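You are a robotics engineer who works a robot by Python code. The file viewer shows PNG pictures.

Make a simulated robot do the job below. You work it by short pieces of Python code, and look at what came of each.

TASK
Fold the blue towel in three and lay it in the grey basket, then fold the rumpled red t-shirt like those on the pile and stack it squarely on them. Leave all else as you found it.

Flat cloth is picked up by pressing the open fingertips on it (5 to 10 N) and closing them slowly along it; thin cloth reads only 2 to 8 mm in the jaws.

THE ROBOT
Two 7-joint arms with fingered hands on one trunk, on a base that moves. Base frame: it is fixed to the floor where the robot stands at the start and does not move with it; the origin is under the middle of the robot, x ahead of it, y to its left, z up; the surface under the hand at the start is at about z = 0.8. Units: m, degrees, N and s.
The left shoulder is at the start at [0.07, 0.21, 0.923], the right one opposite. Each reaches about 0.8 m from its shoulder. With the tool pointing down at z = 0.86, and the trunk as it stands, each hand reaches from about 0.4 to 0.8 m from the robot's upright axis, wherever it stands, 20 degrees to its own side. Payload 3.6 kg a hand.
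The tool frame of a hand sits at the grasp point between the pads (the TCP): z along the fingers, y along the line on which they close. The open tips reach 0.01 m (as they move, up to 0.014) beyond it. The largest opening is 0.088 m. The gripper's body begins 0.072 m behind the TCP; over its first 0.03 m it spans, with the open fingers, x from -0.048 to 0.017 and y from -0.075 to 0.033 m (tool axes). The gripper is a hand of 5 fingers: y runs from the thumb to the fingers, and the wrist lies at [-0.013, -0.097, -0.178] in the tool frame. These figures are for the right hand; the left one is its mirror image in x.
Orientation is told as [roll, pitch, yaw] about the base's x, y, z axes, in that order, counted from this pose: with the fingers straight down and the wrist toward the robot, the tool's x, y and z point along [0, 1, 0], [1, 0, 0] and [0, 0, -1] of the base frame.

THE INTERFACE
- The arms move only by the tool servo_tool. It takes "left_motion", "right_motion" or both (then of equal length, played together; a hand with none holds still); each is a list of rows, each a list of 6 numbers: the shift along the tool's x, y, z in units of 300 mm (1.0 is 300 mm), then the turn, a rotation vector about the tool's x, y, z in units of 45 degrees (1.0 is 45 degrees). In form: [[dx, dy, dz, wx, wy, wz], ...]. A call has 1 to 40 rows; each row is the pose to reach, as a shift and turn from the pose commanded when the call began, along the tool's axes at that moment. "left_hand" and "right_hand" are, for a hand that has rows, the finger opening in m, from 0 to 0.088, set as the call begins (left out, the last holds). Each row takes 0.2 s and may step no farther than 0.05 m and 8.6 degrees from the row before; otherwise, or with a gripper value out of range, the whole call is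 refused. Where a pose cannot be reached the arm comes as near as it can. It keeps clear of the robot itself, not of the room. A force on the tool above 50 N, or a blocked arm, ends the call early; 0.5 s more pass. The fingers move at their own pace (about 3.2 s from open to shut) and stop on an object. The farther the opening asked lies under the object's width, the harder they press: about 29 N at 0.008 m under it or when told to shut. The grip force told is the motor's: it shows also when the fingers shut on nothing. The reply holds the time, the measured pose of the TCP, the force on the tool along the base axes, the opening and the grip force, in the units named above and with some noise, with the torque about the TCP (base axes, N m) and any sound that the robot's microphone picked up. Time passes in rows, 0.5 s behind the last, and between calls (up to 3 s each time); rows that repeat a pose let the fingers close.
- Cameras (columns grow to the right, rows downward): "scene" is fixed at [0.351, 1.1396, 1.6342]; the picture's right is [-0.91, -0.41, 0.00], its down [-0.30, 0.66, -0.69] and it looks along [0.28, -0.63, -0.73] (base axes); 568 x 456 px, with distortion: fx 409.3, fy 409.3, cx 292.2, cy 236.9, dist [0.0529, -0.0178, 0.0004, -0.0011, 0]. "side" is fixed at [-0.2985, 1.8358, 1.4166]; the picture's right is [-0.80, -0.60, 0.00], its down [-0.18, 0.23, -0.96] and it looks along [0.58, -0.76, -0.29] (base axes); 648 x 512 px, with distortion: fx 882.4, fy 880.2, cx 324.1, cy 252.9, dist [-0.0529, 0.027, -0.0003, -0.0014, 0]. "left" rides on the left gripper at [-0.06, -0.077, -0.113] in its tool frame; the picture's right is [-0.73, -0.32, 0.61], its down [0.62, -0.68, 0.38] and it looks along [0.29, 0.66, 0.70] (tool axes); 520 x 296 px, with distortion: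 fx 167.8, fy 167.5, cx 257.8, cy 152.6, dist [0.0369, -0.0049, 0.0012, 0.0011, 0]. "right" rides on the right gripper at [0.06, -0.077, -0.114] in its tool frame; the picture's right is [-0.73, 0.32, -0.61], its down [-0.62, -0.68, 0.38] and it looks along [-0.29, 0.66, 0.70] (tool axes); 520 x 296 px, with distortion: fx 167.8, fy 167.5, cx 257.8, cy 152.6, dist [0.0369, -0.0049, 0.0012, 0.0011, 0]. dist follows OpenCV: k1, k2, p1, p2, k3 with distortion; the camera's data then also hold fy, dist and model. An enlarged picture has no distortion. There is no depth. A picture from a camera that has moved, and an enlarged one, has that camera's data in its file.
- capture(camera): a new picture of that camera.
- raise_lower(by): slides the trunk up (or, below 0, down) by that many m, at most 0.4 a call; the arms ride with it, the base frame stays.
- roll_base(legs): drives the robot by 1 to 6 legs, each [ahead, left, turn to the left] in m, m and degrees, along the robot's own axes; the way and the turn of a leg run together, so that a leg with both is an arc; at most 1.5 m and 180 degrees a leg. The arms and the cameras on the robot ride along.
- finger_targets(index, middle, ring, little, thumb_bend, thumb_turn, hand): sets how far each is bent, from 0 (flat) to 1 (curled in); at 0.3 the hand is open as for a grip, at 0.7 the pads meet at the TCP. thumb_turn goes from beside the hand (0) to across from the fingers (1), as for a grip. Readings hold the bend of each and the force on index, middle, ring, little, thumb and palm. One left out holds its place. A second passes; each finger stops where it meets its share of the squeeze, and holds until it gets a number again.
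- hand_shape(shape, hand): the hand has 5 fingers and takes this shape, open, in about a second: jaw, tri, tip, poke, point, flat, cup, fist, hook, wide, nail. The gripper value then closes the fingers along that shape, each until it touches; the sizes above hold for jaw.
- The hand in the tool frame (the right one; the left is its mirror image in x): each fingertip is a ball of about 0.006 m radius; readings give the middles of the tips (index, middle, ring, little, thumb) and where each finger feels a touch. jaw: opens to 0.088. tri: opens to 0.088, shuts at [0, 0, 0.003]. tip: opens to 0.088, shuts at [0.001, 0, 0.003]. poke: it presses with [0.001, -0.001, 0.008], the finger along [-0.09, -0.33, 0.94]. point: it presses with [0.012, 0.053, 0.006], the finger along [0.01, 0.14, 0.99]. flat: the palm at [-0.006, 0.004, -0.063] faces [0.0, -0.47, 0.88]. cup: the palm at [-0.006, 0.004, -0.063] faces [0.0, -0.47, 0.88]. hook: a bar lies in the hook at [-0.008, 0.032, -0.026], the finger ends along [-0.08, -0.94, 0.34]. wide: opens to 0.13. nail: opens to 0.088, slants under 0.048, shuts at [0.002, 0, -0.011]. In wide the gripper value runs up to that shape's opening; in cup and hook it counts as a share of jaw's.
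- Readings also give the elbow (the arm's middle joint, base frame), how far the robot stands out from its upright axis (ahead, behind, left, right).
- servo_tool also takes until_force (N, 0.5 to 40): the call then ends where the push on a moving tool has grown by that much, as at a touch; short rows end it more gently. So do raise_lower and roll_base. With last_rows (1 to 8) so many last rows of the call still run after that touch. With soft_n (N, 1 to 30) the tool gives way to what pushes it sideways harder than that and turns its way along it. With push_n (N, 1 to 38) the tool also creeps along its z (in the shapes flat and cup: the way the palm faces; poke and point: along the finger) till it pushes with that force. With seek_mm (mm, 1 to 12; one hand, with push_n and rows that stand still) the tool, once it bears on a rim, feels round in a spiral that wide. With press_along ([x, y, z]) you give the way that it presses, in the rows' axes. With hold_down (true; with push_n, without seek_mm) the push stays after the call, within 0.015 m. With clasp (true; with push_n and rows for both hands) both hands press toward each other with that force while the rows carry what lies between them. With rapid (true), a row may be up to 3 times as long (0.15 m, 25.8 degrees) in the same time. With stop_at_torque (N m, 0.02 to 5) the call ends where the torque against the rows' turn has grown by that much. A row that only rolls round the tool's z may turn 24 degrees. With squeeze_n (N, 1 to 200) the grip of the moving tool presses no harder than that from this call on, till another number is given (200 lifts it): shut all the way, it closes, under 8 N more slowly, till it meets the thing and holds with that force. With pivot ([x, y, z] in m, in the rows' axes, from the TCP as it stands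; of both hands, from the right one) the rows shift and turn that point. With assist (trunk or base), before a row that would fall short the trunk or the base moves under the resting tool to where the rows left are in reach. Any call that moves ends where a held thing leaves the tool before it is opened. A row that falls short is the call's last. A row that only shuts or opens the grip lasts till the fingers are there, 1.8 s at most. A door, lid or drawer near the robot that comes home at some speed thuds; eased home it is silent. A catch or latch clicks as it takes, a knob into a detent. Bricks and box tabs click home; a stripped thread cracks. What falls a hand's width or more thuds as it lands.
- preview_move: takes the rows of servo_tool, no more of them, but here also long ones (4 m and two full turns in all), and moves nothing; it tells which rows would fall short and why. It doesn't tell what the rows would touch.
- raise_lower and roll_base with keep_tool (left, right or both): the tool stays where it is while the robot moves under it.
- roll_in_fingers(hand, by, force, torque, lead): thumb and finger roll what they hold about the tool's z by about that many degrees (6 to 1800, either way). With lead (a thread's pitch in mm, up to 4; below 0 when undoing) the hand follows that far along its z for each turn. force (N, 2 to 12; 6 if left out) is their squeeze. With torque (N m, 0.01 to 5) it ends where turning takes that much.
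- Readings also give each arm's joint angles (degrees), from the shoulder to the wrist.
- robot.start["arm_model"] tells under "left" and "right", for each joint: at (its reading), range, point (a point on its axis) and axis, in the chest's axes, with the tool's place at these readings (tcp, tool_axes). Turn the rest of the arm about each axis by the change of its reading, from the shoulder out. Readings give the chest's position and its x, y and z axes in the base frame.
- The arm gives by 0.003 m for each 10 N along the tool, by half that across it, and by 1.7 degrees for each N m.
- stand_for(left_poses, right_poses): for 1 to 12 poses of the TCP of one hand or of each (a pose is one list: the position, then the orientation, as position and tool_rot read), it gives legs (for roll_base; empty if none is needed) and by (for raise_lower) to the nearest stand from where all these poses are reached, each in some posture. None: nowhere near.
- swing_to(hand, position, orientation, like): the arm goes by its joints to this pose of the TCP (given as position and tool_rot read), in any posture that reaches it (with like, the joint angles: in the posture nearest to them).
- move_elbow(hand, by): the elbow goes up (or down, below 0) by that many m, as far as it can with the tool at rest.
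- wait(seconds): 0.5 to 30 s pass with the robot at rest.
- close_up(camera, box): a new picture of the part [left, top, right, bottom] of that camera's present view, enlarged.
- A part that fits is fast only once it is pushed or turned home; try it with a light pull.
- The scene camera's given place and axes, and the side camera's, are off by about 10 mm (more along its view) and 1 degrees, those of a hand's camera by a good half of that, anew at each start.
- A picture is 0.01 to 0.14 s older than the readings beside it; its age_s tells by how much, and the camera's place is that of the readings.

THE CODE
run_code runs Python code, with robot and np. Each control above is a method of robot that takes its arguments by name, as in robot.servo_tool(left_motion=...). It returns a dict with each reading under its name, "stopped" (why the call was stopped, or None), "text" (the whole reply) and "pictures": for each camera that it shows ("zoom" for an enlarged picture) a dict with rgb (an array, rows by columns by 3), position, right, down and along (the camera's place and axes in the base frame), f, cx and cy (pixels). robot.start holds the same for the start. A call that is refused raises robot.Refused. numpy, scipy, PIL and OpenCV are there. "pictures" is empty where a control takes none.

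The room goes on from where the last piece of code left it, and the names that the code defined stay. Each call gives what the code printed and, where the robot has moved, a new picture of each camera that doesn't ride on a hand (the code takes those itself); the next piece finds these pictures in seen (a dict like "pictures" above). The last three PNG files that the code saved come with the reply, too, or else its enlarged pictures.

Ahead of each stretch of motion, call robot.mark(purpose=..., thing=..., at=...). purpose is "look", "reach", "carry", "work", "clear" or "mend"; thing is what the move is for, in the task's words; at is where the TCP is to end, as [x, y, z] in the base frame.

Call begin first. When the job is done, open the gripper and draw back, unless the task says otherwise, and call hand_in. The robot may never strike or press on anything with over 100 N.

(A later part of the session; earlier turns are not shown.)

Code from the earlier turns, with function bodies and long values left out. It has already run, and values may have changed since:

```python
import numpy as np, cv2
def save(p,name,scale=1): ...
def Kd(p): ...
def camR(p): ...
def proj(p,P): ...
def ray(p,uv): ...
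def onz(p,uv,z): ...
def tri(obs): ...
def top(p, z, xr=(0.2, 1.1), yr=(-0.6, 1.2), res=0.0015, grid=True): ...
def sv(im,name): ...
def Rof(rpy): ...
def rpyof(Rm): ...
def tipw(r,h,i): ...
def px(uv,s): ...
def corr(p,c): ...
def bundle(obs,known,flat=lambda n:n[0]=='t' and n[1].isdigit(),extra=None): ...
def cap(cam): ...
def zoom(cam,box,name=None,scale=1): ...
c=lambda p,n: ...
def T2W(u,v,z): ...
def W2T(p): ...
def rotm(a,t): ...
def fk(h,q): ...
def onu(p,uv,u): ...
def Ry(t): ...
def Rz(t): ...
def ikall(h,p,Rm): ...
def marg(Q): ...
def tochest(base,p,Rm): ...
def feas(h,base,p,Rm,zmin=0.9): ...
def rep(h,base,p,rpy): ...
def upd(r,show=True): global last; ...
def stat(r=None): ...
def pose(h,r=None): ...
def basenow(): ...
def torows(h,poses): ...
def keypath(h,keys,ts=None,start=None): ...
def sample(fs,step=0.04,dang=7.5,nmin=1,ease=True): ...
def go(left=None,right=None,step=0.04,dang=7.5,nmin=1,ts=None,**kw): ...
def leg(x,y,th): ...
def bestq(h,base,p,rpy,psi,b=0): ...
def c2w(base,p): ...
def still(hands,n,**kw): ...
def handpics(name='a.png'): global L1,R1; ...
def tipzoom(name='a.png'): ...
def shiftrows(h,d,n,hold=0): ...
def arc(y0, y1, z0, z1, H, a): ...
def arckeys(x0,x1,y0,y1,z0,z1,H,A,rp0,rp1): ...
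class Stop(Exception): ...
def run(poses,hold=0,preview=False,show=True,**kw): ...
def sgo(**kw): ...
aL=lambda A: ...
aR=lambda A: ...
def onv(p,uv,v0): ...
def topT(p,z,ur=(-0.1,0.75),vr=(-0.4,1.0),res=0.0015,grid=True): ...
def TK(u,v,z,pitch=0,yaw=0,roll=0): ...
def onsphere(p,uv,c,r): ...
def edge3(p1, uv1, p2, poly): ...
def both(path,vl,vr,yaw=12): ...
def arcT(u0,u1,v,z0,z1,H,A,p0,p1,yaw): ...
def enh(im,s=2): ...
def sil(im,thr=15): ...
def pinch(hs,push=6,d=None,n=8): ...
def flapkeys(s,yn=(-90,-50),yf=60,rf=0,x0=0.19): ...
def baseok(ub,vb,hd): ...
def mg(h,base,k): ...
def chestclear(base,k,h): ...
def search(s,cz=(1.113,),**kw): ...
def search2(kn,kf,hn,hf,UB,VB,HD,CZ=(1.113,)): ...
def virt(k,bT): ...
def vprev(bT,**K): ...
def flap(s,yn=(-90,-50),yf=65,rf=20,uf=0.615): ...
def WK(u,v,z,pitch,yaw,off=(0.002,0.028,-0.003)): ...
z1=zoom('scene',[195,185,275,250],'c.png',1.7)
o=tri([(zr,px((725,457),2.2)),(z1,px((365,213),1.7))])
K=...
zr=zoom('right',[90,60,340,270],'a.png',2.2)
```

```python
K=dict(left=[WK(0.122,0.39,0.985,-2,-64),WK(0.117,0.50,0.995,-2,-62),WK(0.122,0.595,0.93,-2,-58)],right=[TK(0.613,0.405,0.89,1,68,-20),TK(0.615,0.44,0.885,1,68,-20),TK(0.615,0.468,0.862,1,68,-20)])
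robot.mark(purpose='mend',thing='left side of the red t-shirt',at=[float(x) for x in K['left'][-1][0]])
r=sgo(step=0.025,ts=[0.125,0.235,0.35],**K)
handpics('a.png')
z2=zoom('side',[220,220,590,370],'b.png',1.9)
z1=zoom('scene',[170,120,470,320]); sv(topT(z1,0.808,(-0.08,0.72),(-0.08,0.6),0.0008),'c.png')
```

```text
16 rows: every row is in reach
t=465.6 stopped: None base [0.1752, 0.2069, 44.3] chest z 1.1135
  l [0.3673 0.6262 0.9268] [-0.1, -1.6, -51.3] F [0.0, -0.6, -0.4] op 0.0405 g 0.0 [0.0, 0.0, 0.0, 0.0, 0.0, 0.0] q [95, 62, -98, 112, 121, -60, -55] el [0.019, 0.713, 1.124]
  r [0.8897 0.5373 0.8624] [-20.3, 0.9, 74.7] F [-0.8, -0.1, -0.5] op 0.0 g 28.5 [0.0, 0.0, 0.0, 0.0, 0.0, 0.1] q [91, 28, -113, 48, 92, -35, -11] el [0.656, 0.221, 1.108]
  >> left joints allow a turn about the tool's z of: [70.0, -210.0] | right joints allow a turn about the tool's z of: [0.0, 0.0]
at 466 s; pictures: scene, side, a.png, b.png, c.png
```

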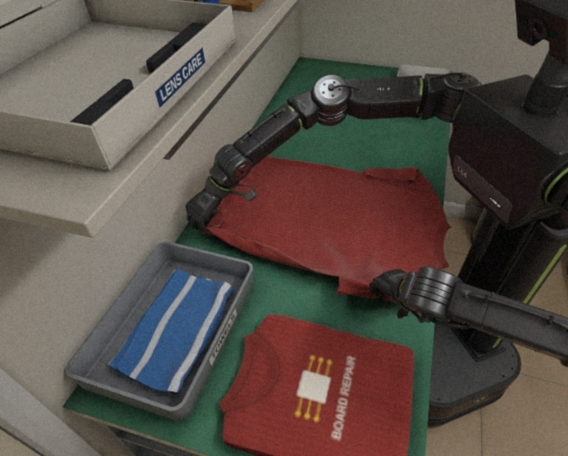

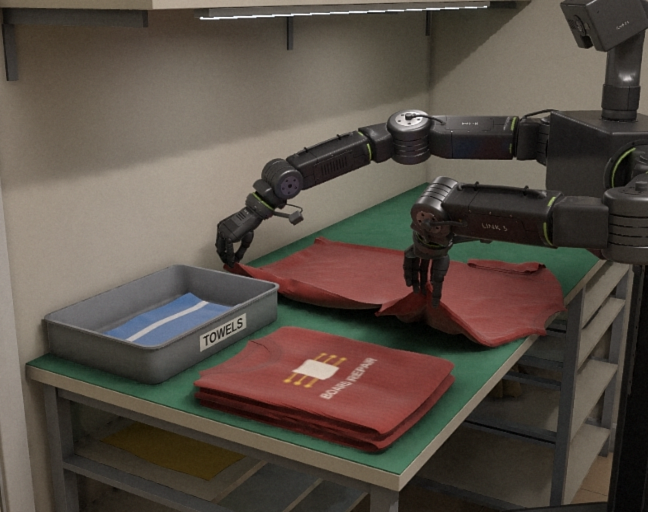

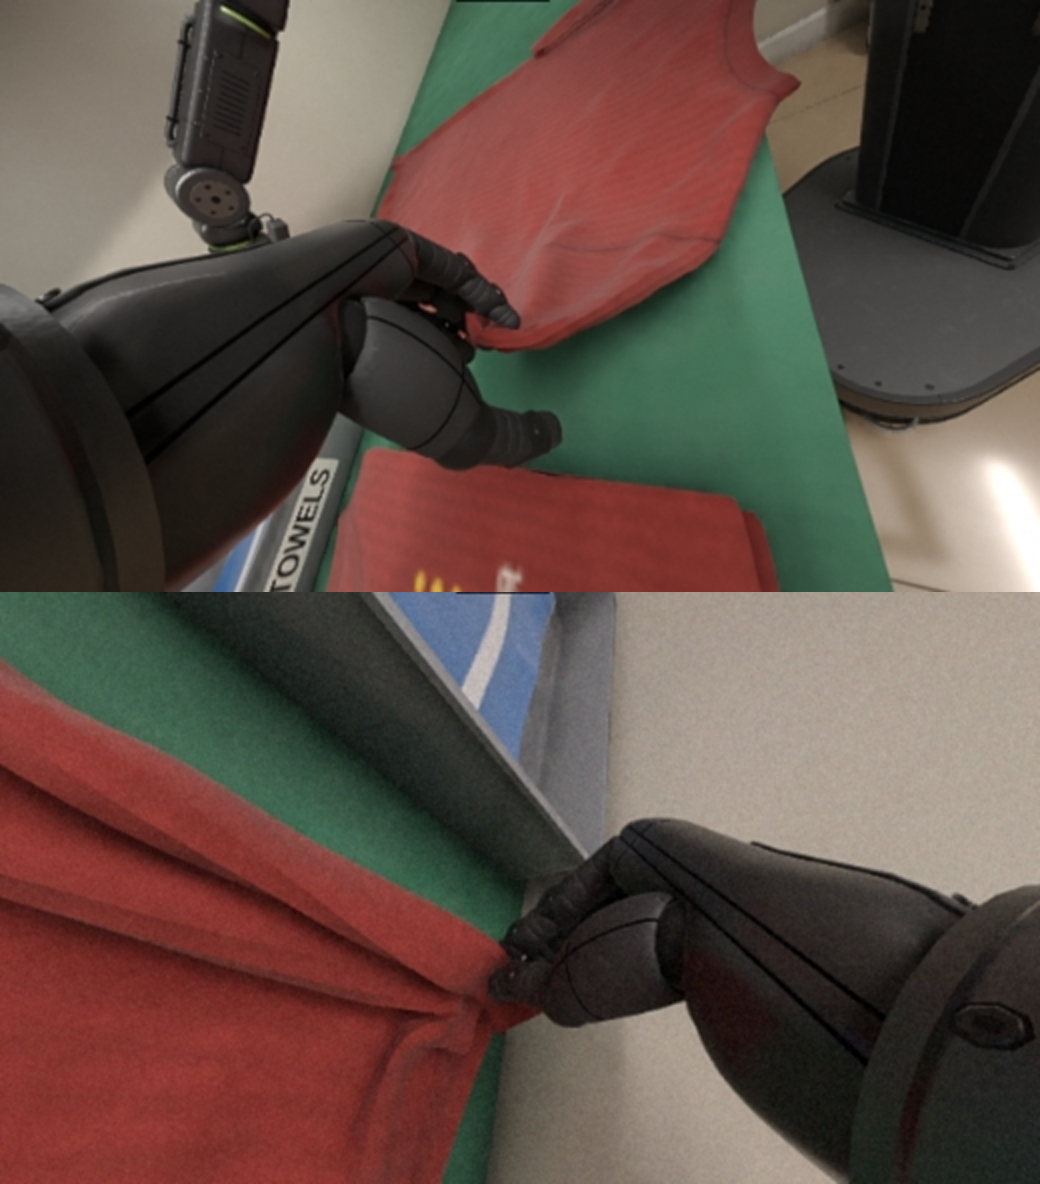

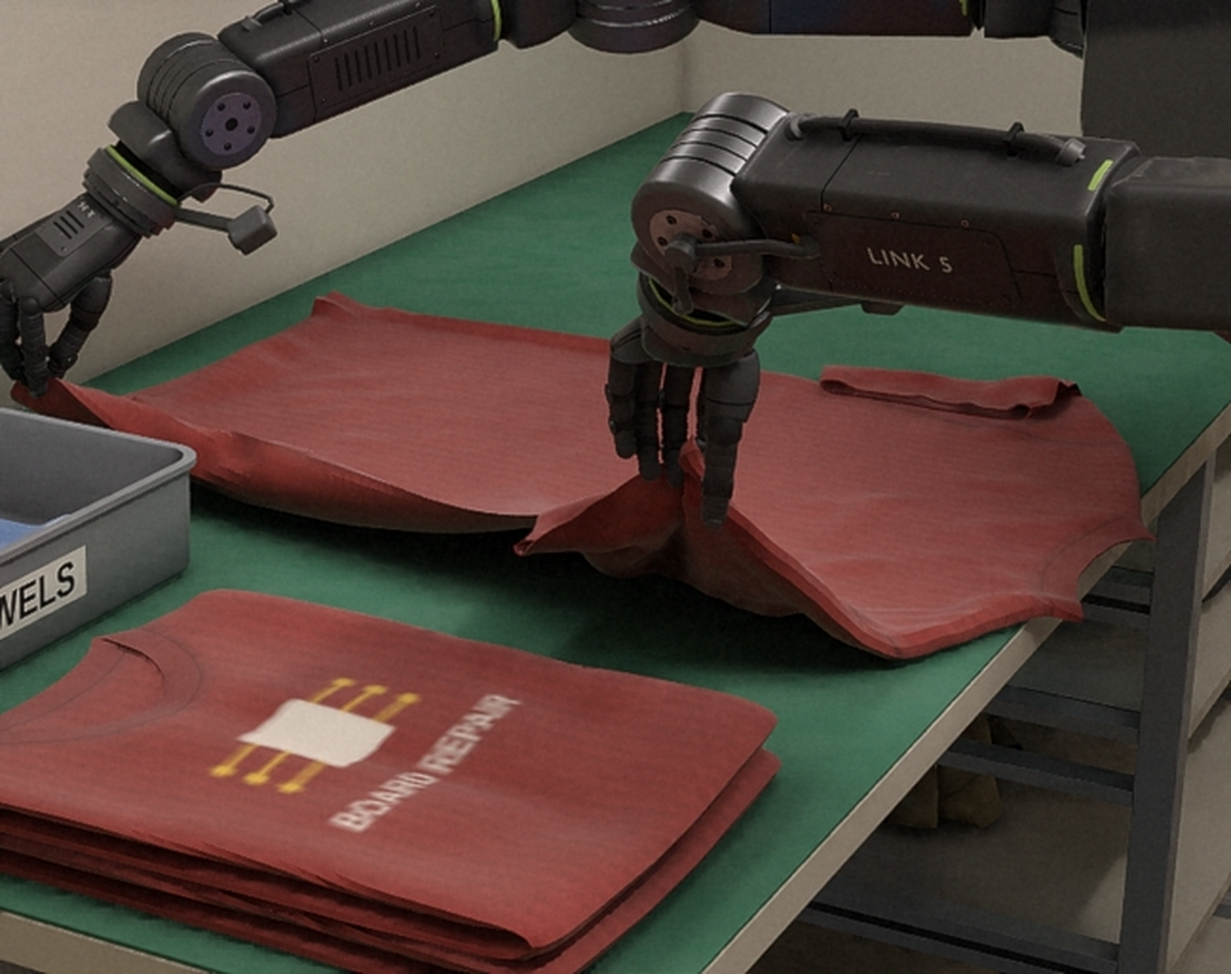

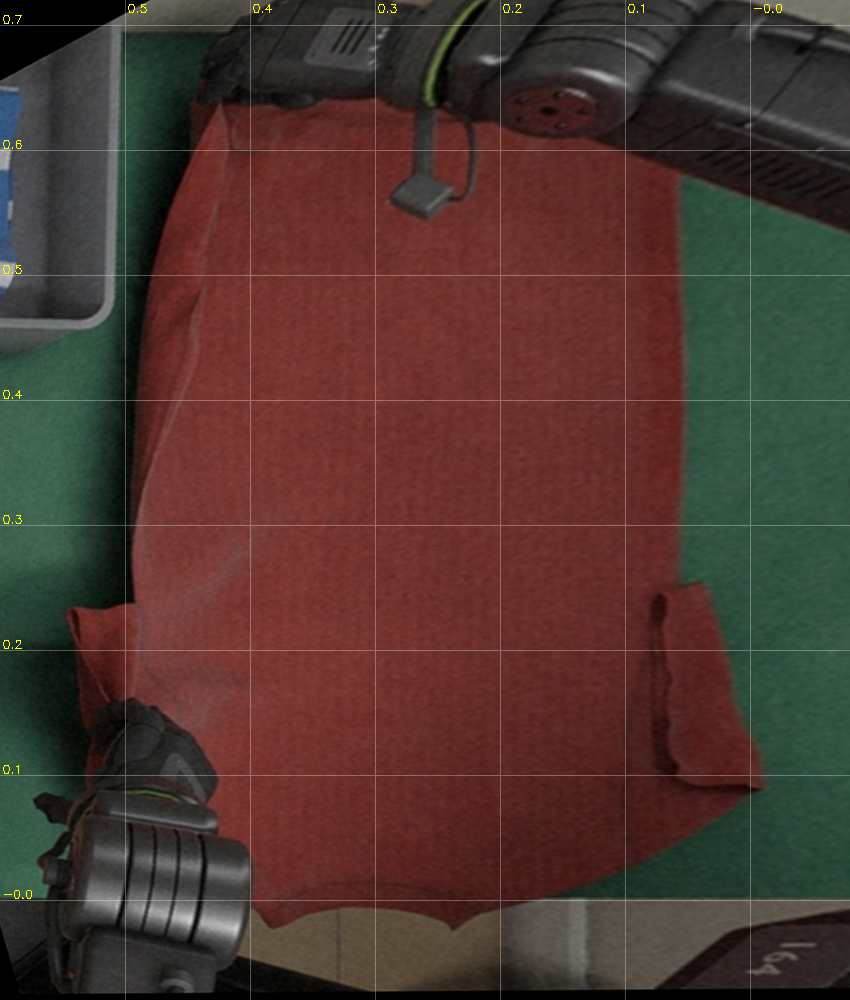

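```python
K=dict(left=[WK(0.120,0.555,0.965,-2,-60),WK(0.118,0.475,0.988,-2,-63),WK(0.121,0.385,0.958,-2,-64),WK(0.127,0.297,0.895,-2,-62),WK(0.132,0.247,0.842,-2,-60)],
       right=[TK(0.617,v,z,1,68,-20) for v,z in[(0.457,0.872),(0.433,0.877),(0.408,0.868),(0.39,0.85),(0.381,0.833)]])
robot.mark(purpose='work',thing='left side of the red t-shirt',at=[float(x) for x in K['left'][-1][0]])
r=sgo(step=0.023,ts=np.cumsum([0.055,0.085,0.095,0.11,0.08]),**K)
handpics('a.png')
z2=zoom('side',[220,220,590,370],'b.png',1.9)
z1=zoom('scene',[170,120,470,320]); sv(topT(z1,0.808,(-0.08,0.72),(-0.08,0.55),0.0008),'c.png')
```

```text
20 rows: every row is in reach
t=471.1 stopped: None base [0.1752, 0.2068, 44.3] chest z 1.1133
  l [0.4178 0.2815 0.8385] [-0.2, -2.2, -53.6] F [-0.6, 0.2, 0.1] op 0.0405 g 0.2 [0.0, 0.0, 0.0, 0.0, 0.0, 0.0] q [87, 10, -110, 130, 52, -42, 37] el [0.279, 0.641, 1.088]
  r [0.9022 0.4501 0.8324] [-19.5, 0.9, 74.7] F [-0.9, -0.2, -0.5] op 0.0 g 28.7 [0.1, 0.0, 0.0, 0.0, 0.0, 0.0] q [94, 42, -120, 64, 90, -28, -8] el [0.676, 0.145, 1.115]
  >> left joints allow a turn about the tool's z of: [20.0, -10.0] | right joints allow a turn about the tool's z of: [0.0, 0.0]
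at 472 s; pictures: scene, side, a.png, b.png, c.png
```

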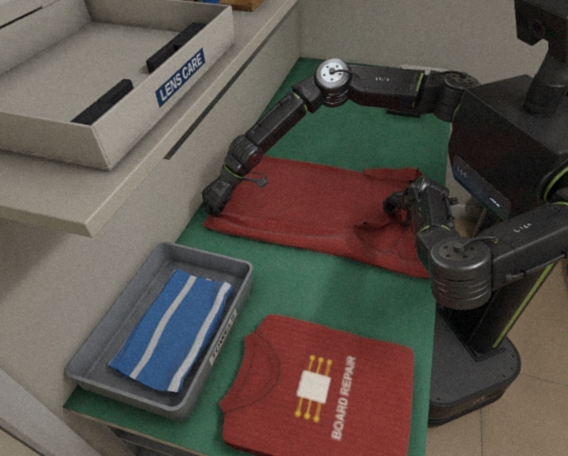

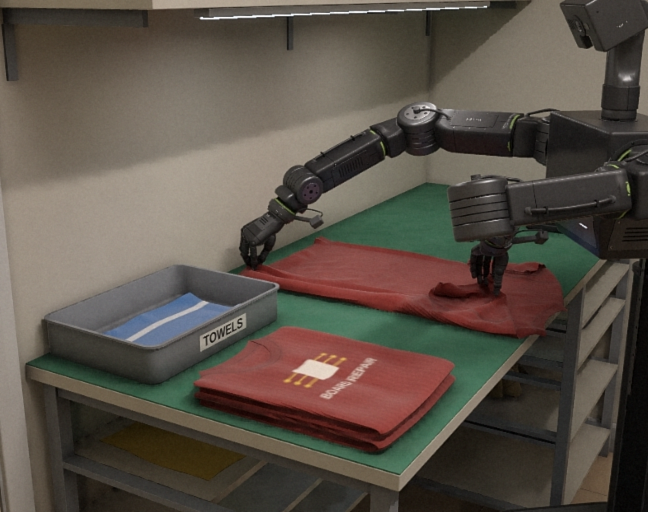

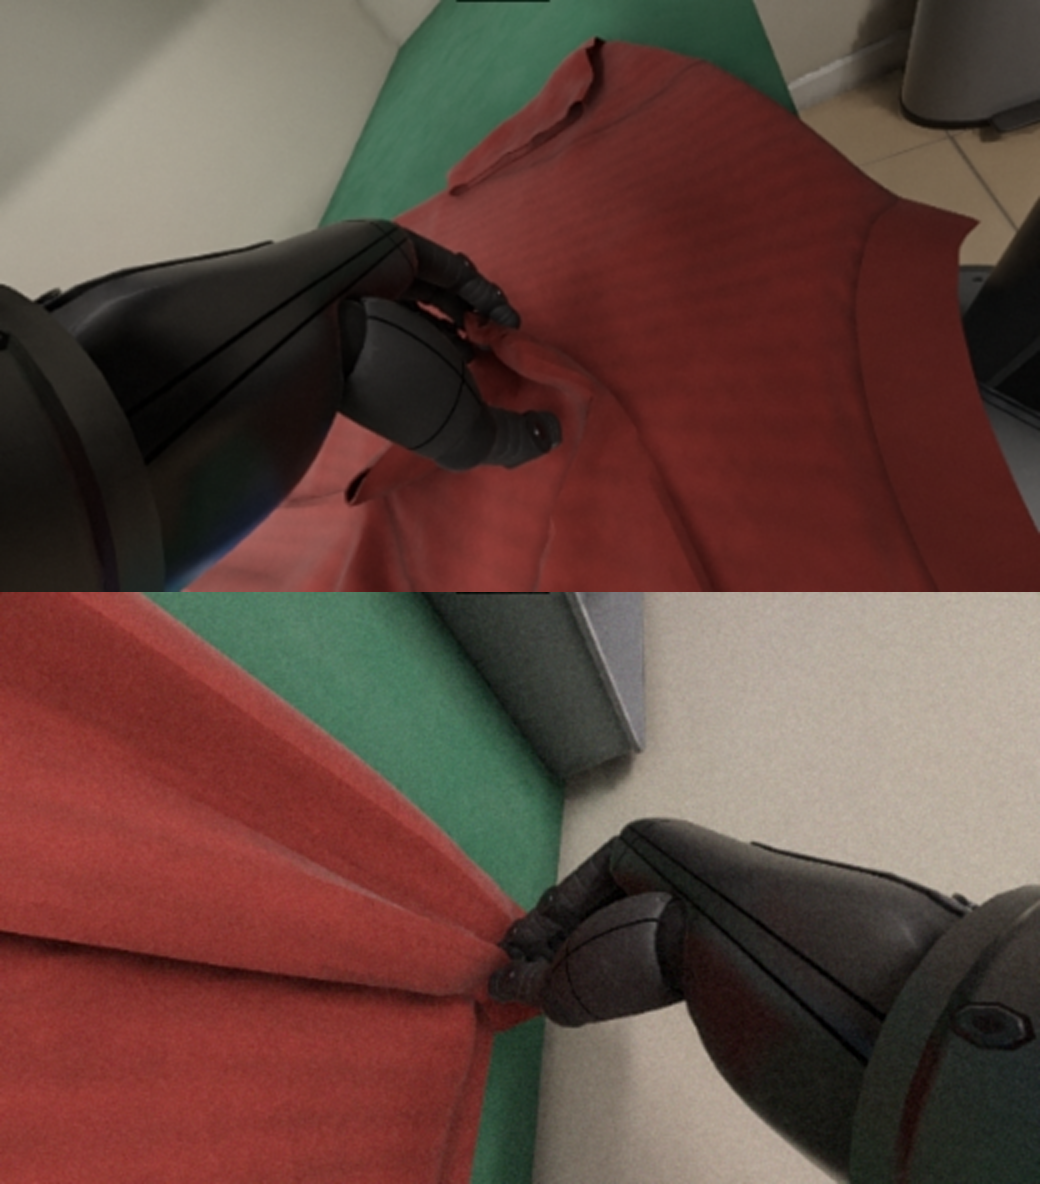

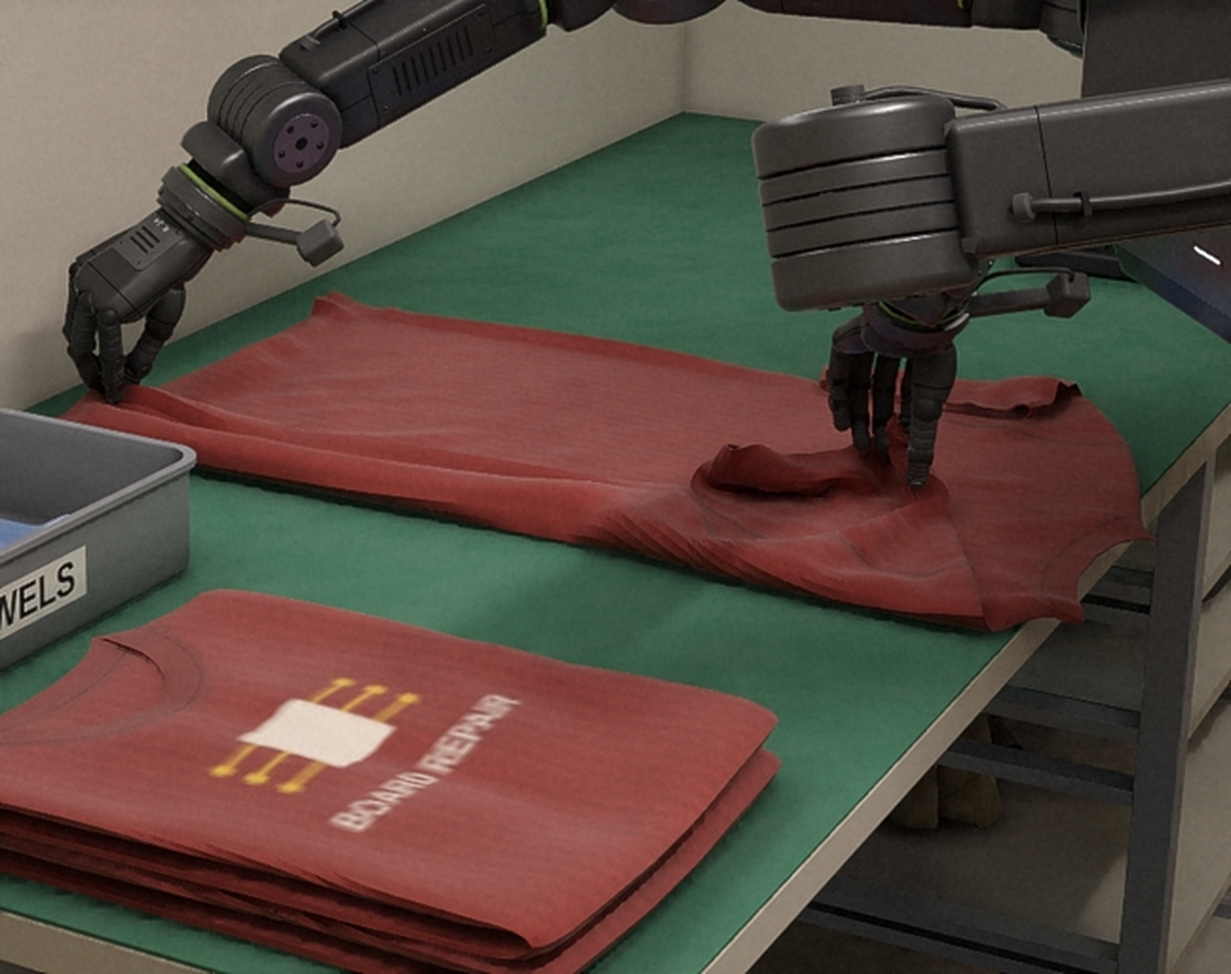

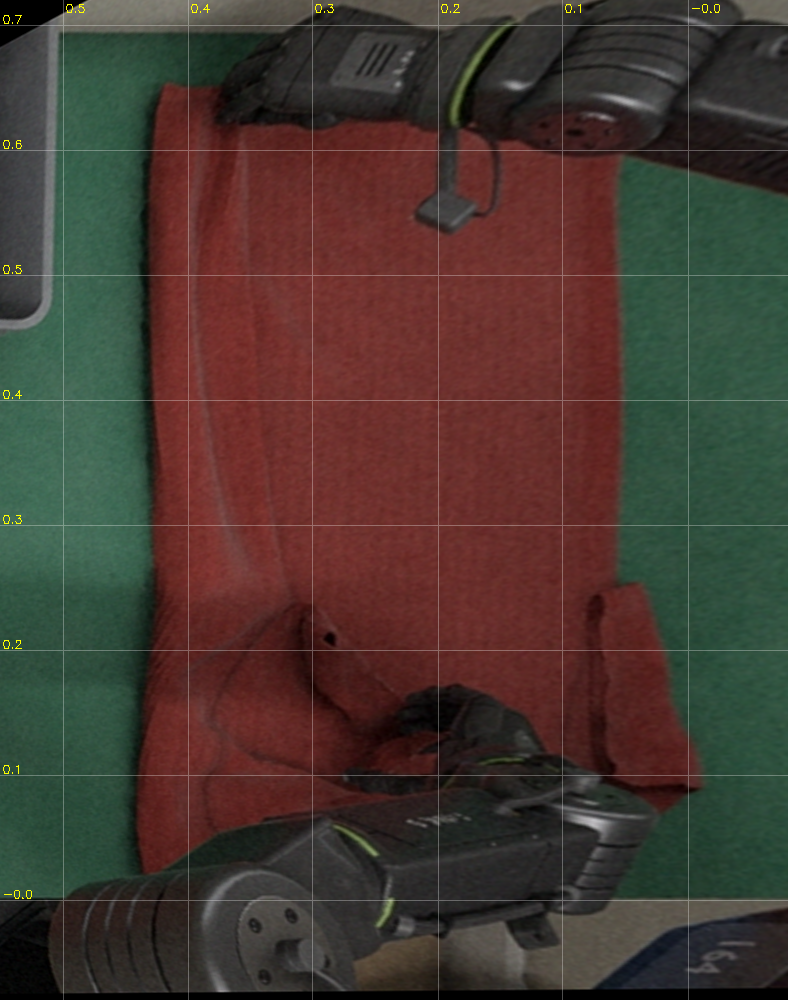

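```python
stat()
zoom('side',[220,220,590,370],'b.png',1.9)
z1=zoom('scene',[170,120,470,320]); sv(topT(z1,0.808,(-0.08,0.72),(-0.08,0.55),0.0008),'c.png')
handpics('a.png')
```

```text
t=471.1 stopped: None base [0.1752, 0.2068, 44.3] chest z 1.1133
  l [0.4178 0.2815 0.8385] [-0.2, -2.2, -53.6] F [-0.6, 0.2, 0.1] op 0.0405 g 0.2 [0.0, 0.0, 0.0, 0.0, 0.0, 0.0] q [87, 10, -110, 130, 52, -42, 37] el [0.279, 0.641, 1.088]
  r [0.9022 0.4501 0.8324] [-19.5, 0.9, 74.7] F [-0.9, -0.2, -0.5] op 0.0 g 28.7 [0.1, 0.0, 0.0, 0.0, 0.0, 0.0] q [94, 42, -120, 64, 90, -28, -8] el [0.676, 0.145, 1.115]
  >> left joints allow a turn about the tool's z of: [20.0, -10.0] | right joints allow a turn about the tool's z of: [0.0, 0.0]
at 472 s; pictures: b.png, c.png, a.png
```

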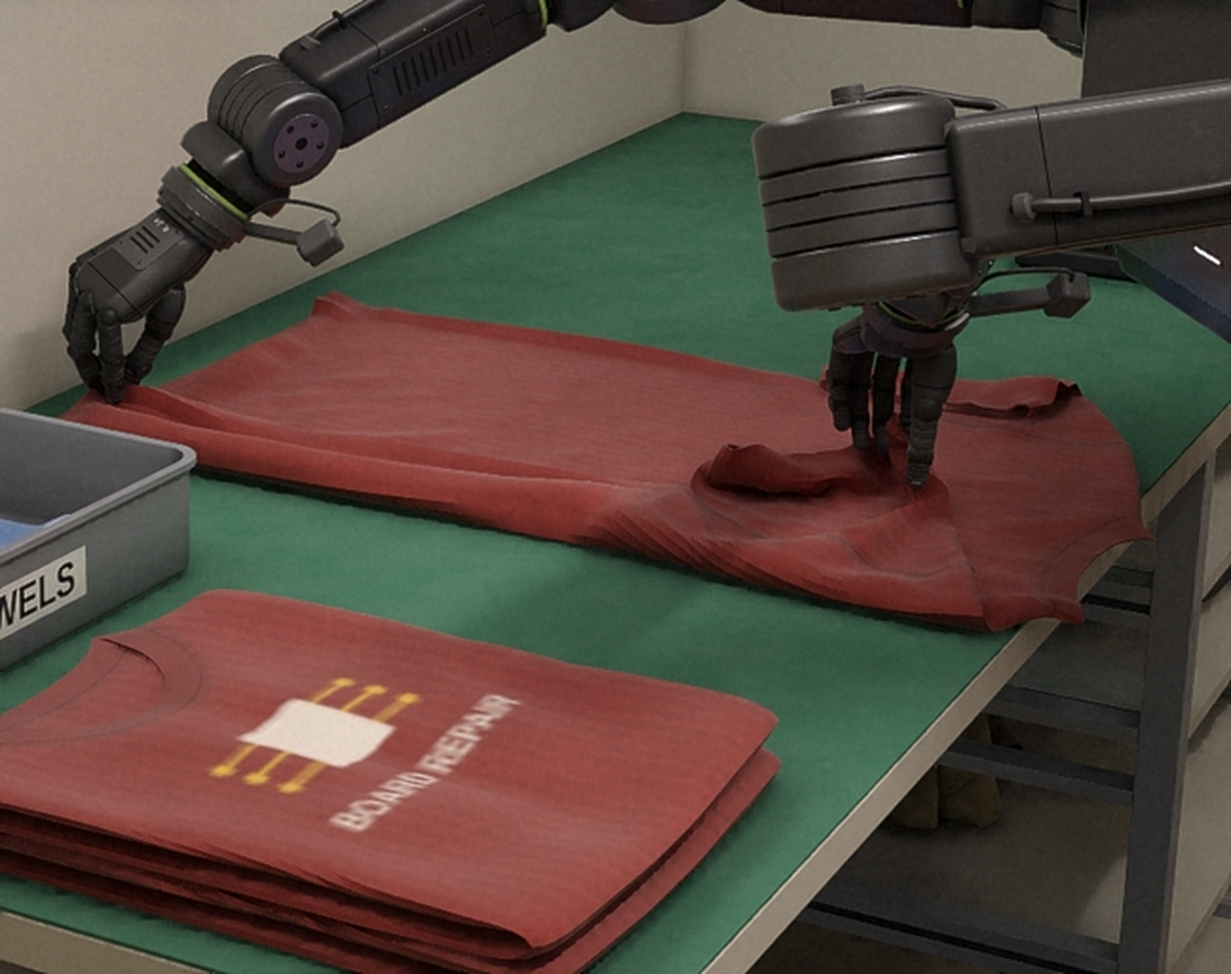

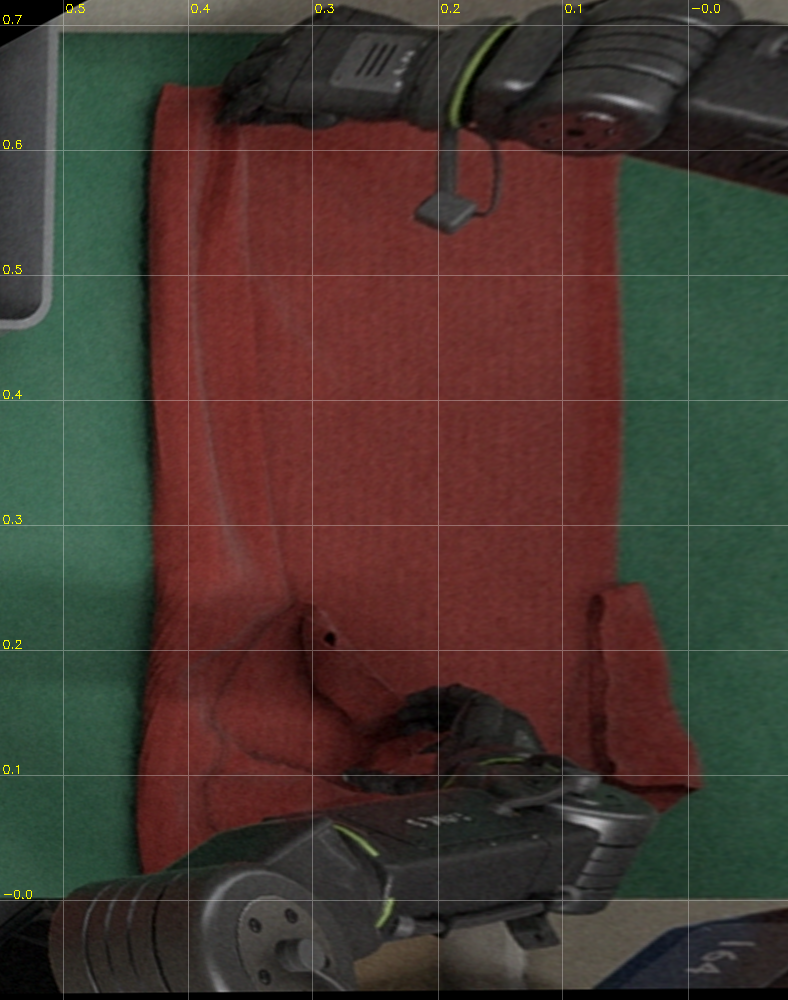

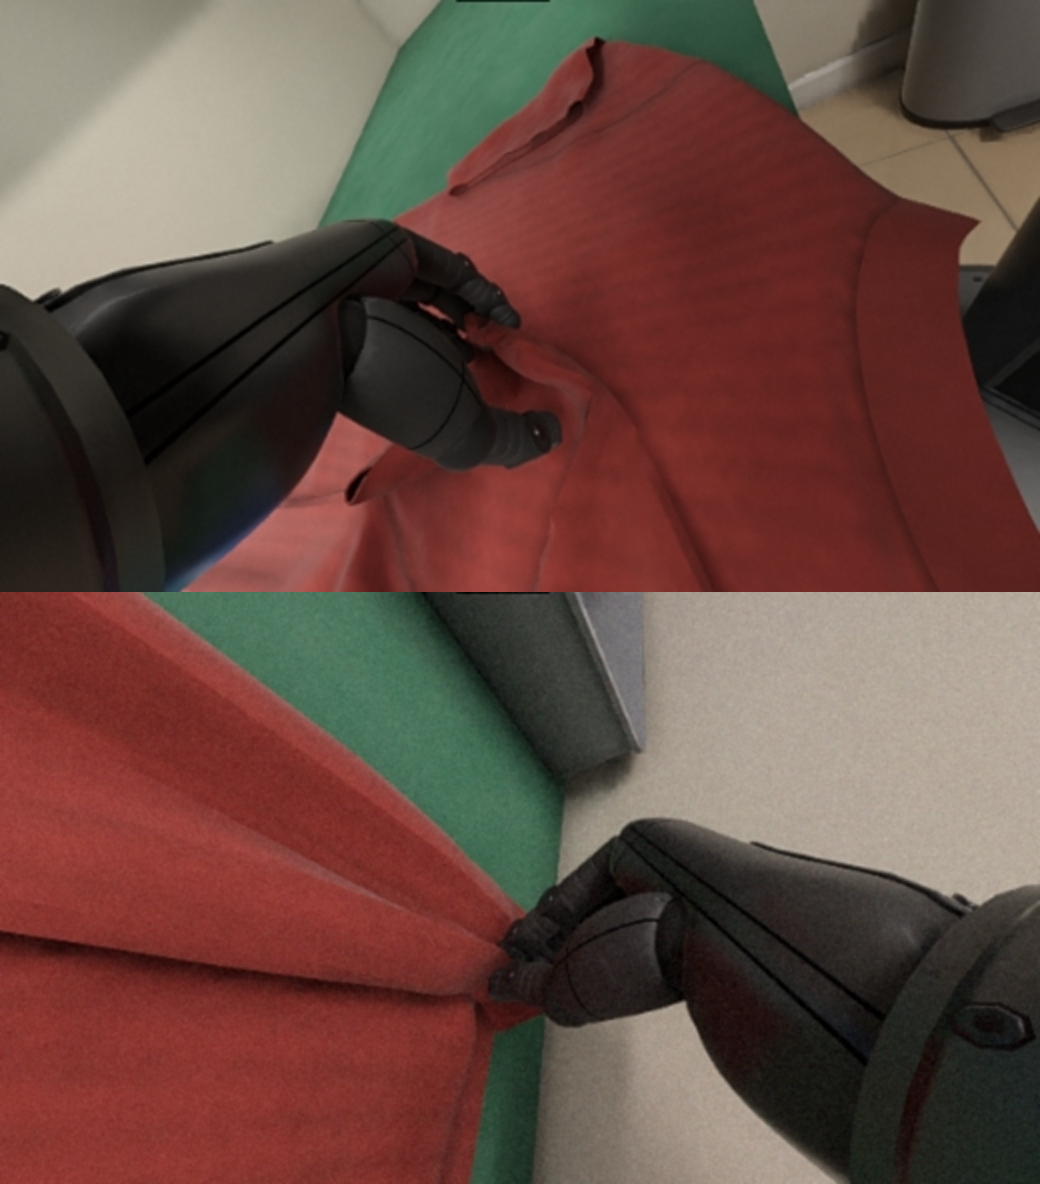

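```python
robot.mark(purpose='clear',thing='red t-shirt',at=[float(x) for x in pose('left')[0]])
r=upd(robot.finger_targets(index=0.15,hand='left'))
print(r['text'])
zoom('side',[440,270,560,360],'b.png',1.6)
tipzoom('a.png')
```

```text
t=472.6 stopped: None base [0.1752, 0.2069, 44.3] chest z 1.1133
  l [0.4178 0.2815 0.8385] [-0.2, -2.2, -53.6] F [-0.9, 0.2, 0.6] op 0.0759 g 0.1 [0.0, 0.0, 0.0, 0.0, 0.1, 0.1] q [87, 10, -110, 130, 52, -42, 37] el [0.279, 0.641, 1.088]
  r [0.9021 0.4501 0.8323] [-19.5, 0.9, 74.7] F [-0.7, 0.0, -0.8] op 0.0 g 29.1 [0.1, 0.0, 0.1, 0.0, 0.0, 0.1] q [94, 42, -120, 64, 90, -28, -8] el [0.676, 0.145, 1.115]
  >> left_mean force: [-0.7, 0.03, 0.22] | right_mean force: [-0.73, -0.25, -0.65]
time: 472.6
left_position: [0.4178, 0.2815, 0.8385]
left_tool_rot: [-0.2, -2.2, -53.6]
left_ft_force: [-0.9, 0.2, 0.6]
left_mean force: [-0.7, 0.03, 0.22]
left_ft_torque: [0.03, -0.09, 0.06]
left_opening: 0.0759
left_finger_force: 0.1
left_shape: fingers
left_bend: [0.17, 0.52, 0.51, 0.52, 0.49, 1.0]
left_finger forces: [0.0, 0.0, 0.0, 0.0, 0.1, 0.1]
left_fingertips: [[-0.0074, 0.0634, -0.0042], [0.0086, 0.0256, 0.0036], [0.0234, 0.0264, 0.0003], [0.0363, 0.0274, -0.0094], [-0.0003, -0.0263, 0.0035]]
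left_joint angles: [87.2, 9.7, -109.6, 129.8, 51.6, -42.3, 37.0]
left_elbow: [0.279, 0.641, 1.088]
right_position: [0.9021, 0.4501, 0.8323]
right_tool_rot: [-19.5, 0.9, 74.7]
right_ft_force: [-0.7, 0.0, -0.8]
right_mean force: [-0.73, -0.25, -0.65]
right_ft_torque: [0.0, -0.09, -0.02]
right_opening: 0.0
right_finger_force: 29.1
right_shape: jaw
right_bend: [0.7, 0.71, 0.72, 0.72, 0.7, 1.0]
right_finger forces: [0.1, 0.0, 0.1, 0.0, 0.0, 0.1]
right_fingertips: [[0.0049, 0.0023, 0.0033], [-0.0094, 0.0018, 0.0039], [-0.0233, -0.0009, -0.0004], [-0.0352, 0.0, -0.0098], [0.0005, -0.0093, 0.0027]]
right_joint angles: [93.7, 42.2, -119.8, 63.7, 89.5, -28.0, -8.1]
right_elbow: [0.676, 0.145, 1.115]
trunk travel left (down, up): [-0.649, 0.291]
robot x, y, heading: [0.1752, 0.2069, 44.3]
stands out: [0.73, 0.27, 0.31, 0.47]
chest position: [0.1762, 0.212, 1.1133]
chest axes: [[0.7171, 0.697, -0.0031], [-0.697, 0.7171, 0.0012], [0.0031, 0.0013, 1.0]]
at 473 s; pictures: scene, side, b.png, a.png
```

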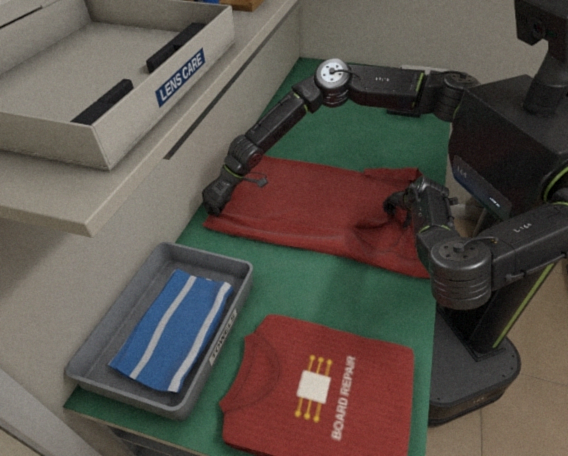

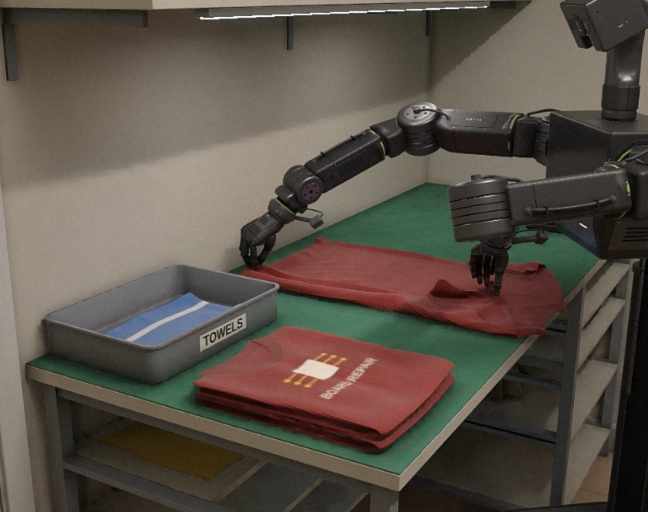

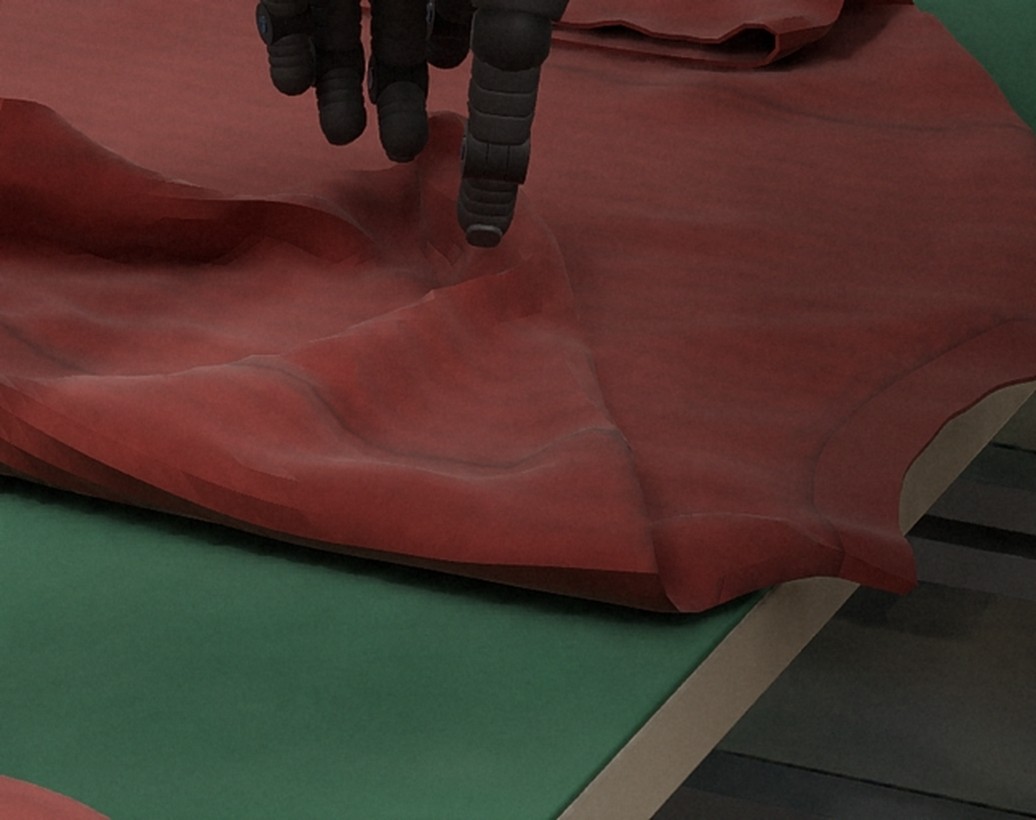

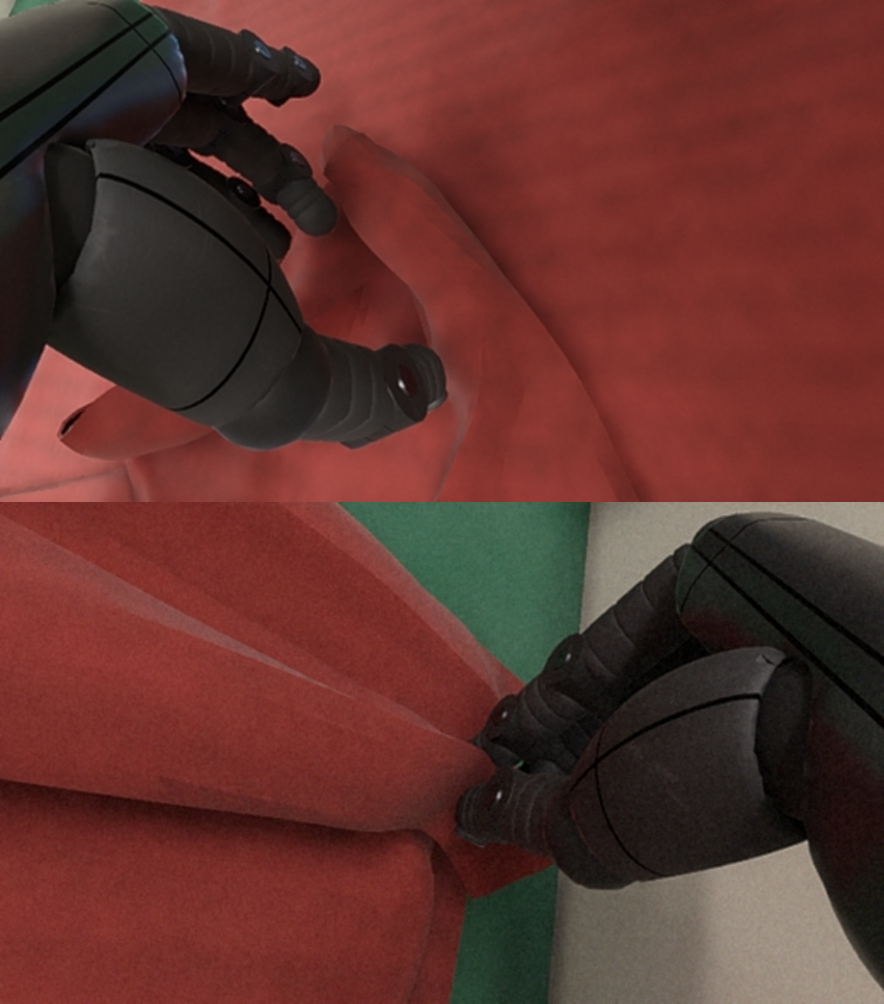

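```python
p,_=pose('right')
robot.mark(purpose='clear',thing='red t-shirt',at=[float(p[0]),float(p[1]),float(p[2]+0.05)])
pr,Rr=pose('right'); pl,Rl=pose('left')
psR=[(pr,Rr)]*6+shiftrows('right',[0,0,0.045],4)
psL=[(pl+np.array([0,0,0.06])*(i+1)/10,Rl) for i in range(10)]
r=run({'left':psL,'right':psR},right_hand=0.046)
zoom('side',[220,220,590,370],'b.png',1.9)
z1=zoom('scene',[170,120,470,320]); sv(topT(z1,0.808,(-0.08,0.72),(-0.08,0.55),0.0008),'c.png')
handpics('a.png')
```

```text
t=475.3 stopped: None base [0.1752, 0.2069, 44.3] chest z 1.1133
  l [0.4176 0.2811 0.8989] [-0.2, -2.2, -53.6] F [-0.7, 0.0, -0.5] op 0.0783 g 0.0 [0.1, 0.0, 0.1, 0.1, 0.0, 0.1] q [96, 10, -102, 133, 64, -44, 36] el [0.276, 0.643, 1.136]
  r [0.9026 0.45   0.8776] [-19.5, 0.9, 74.7] F [-1.0, 0.1, -0.6] op 0.0462 g 0.1 [0.0, 0.0, 0.1, 0.0, 0.0, 0.0] q [98, 44, -118, 66, 90, -34, -9] el [0.676, 0.134, 1.134]
  >> left joints allow a turn about the tool's z of: [120.0, -10.0] | right joints allow a turn about the tool's z of: [0.0, -40.0]
at 475 s; pictures: scene, side, b.png, c.png, a.png
```

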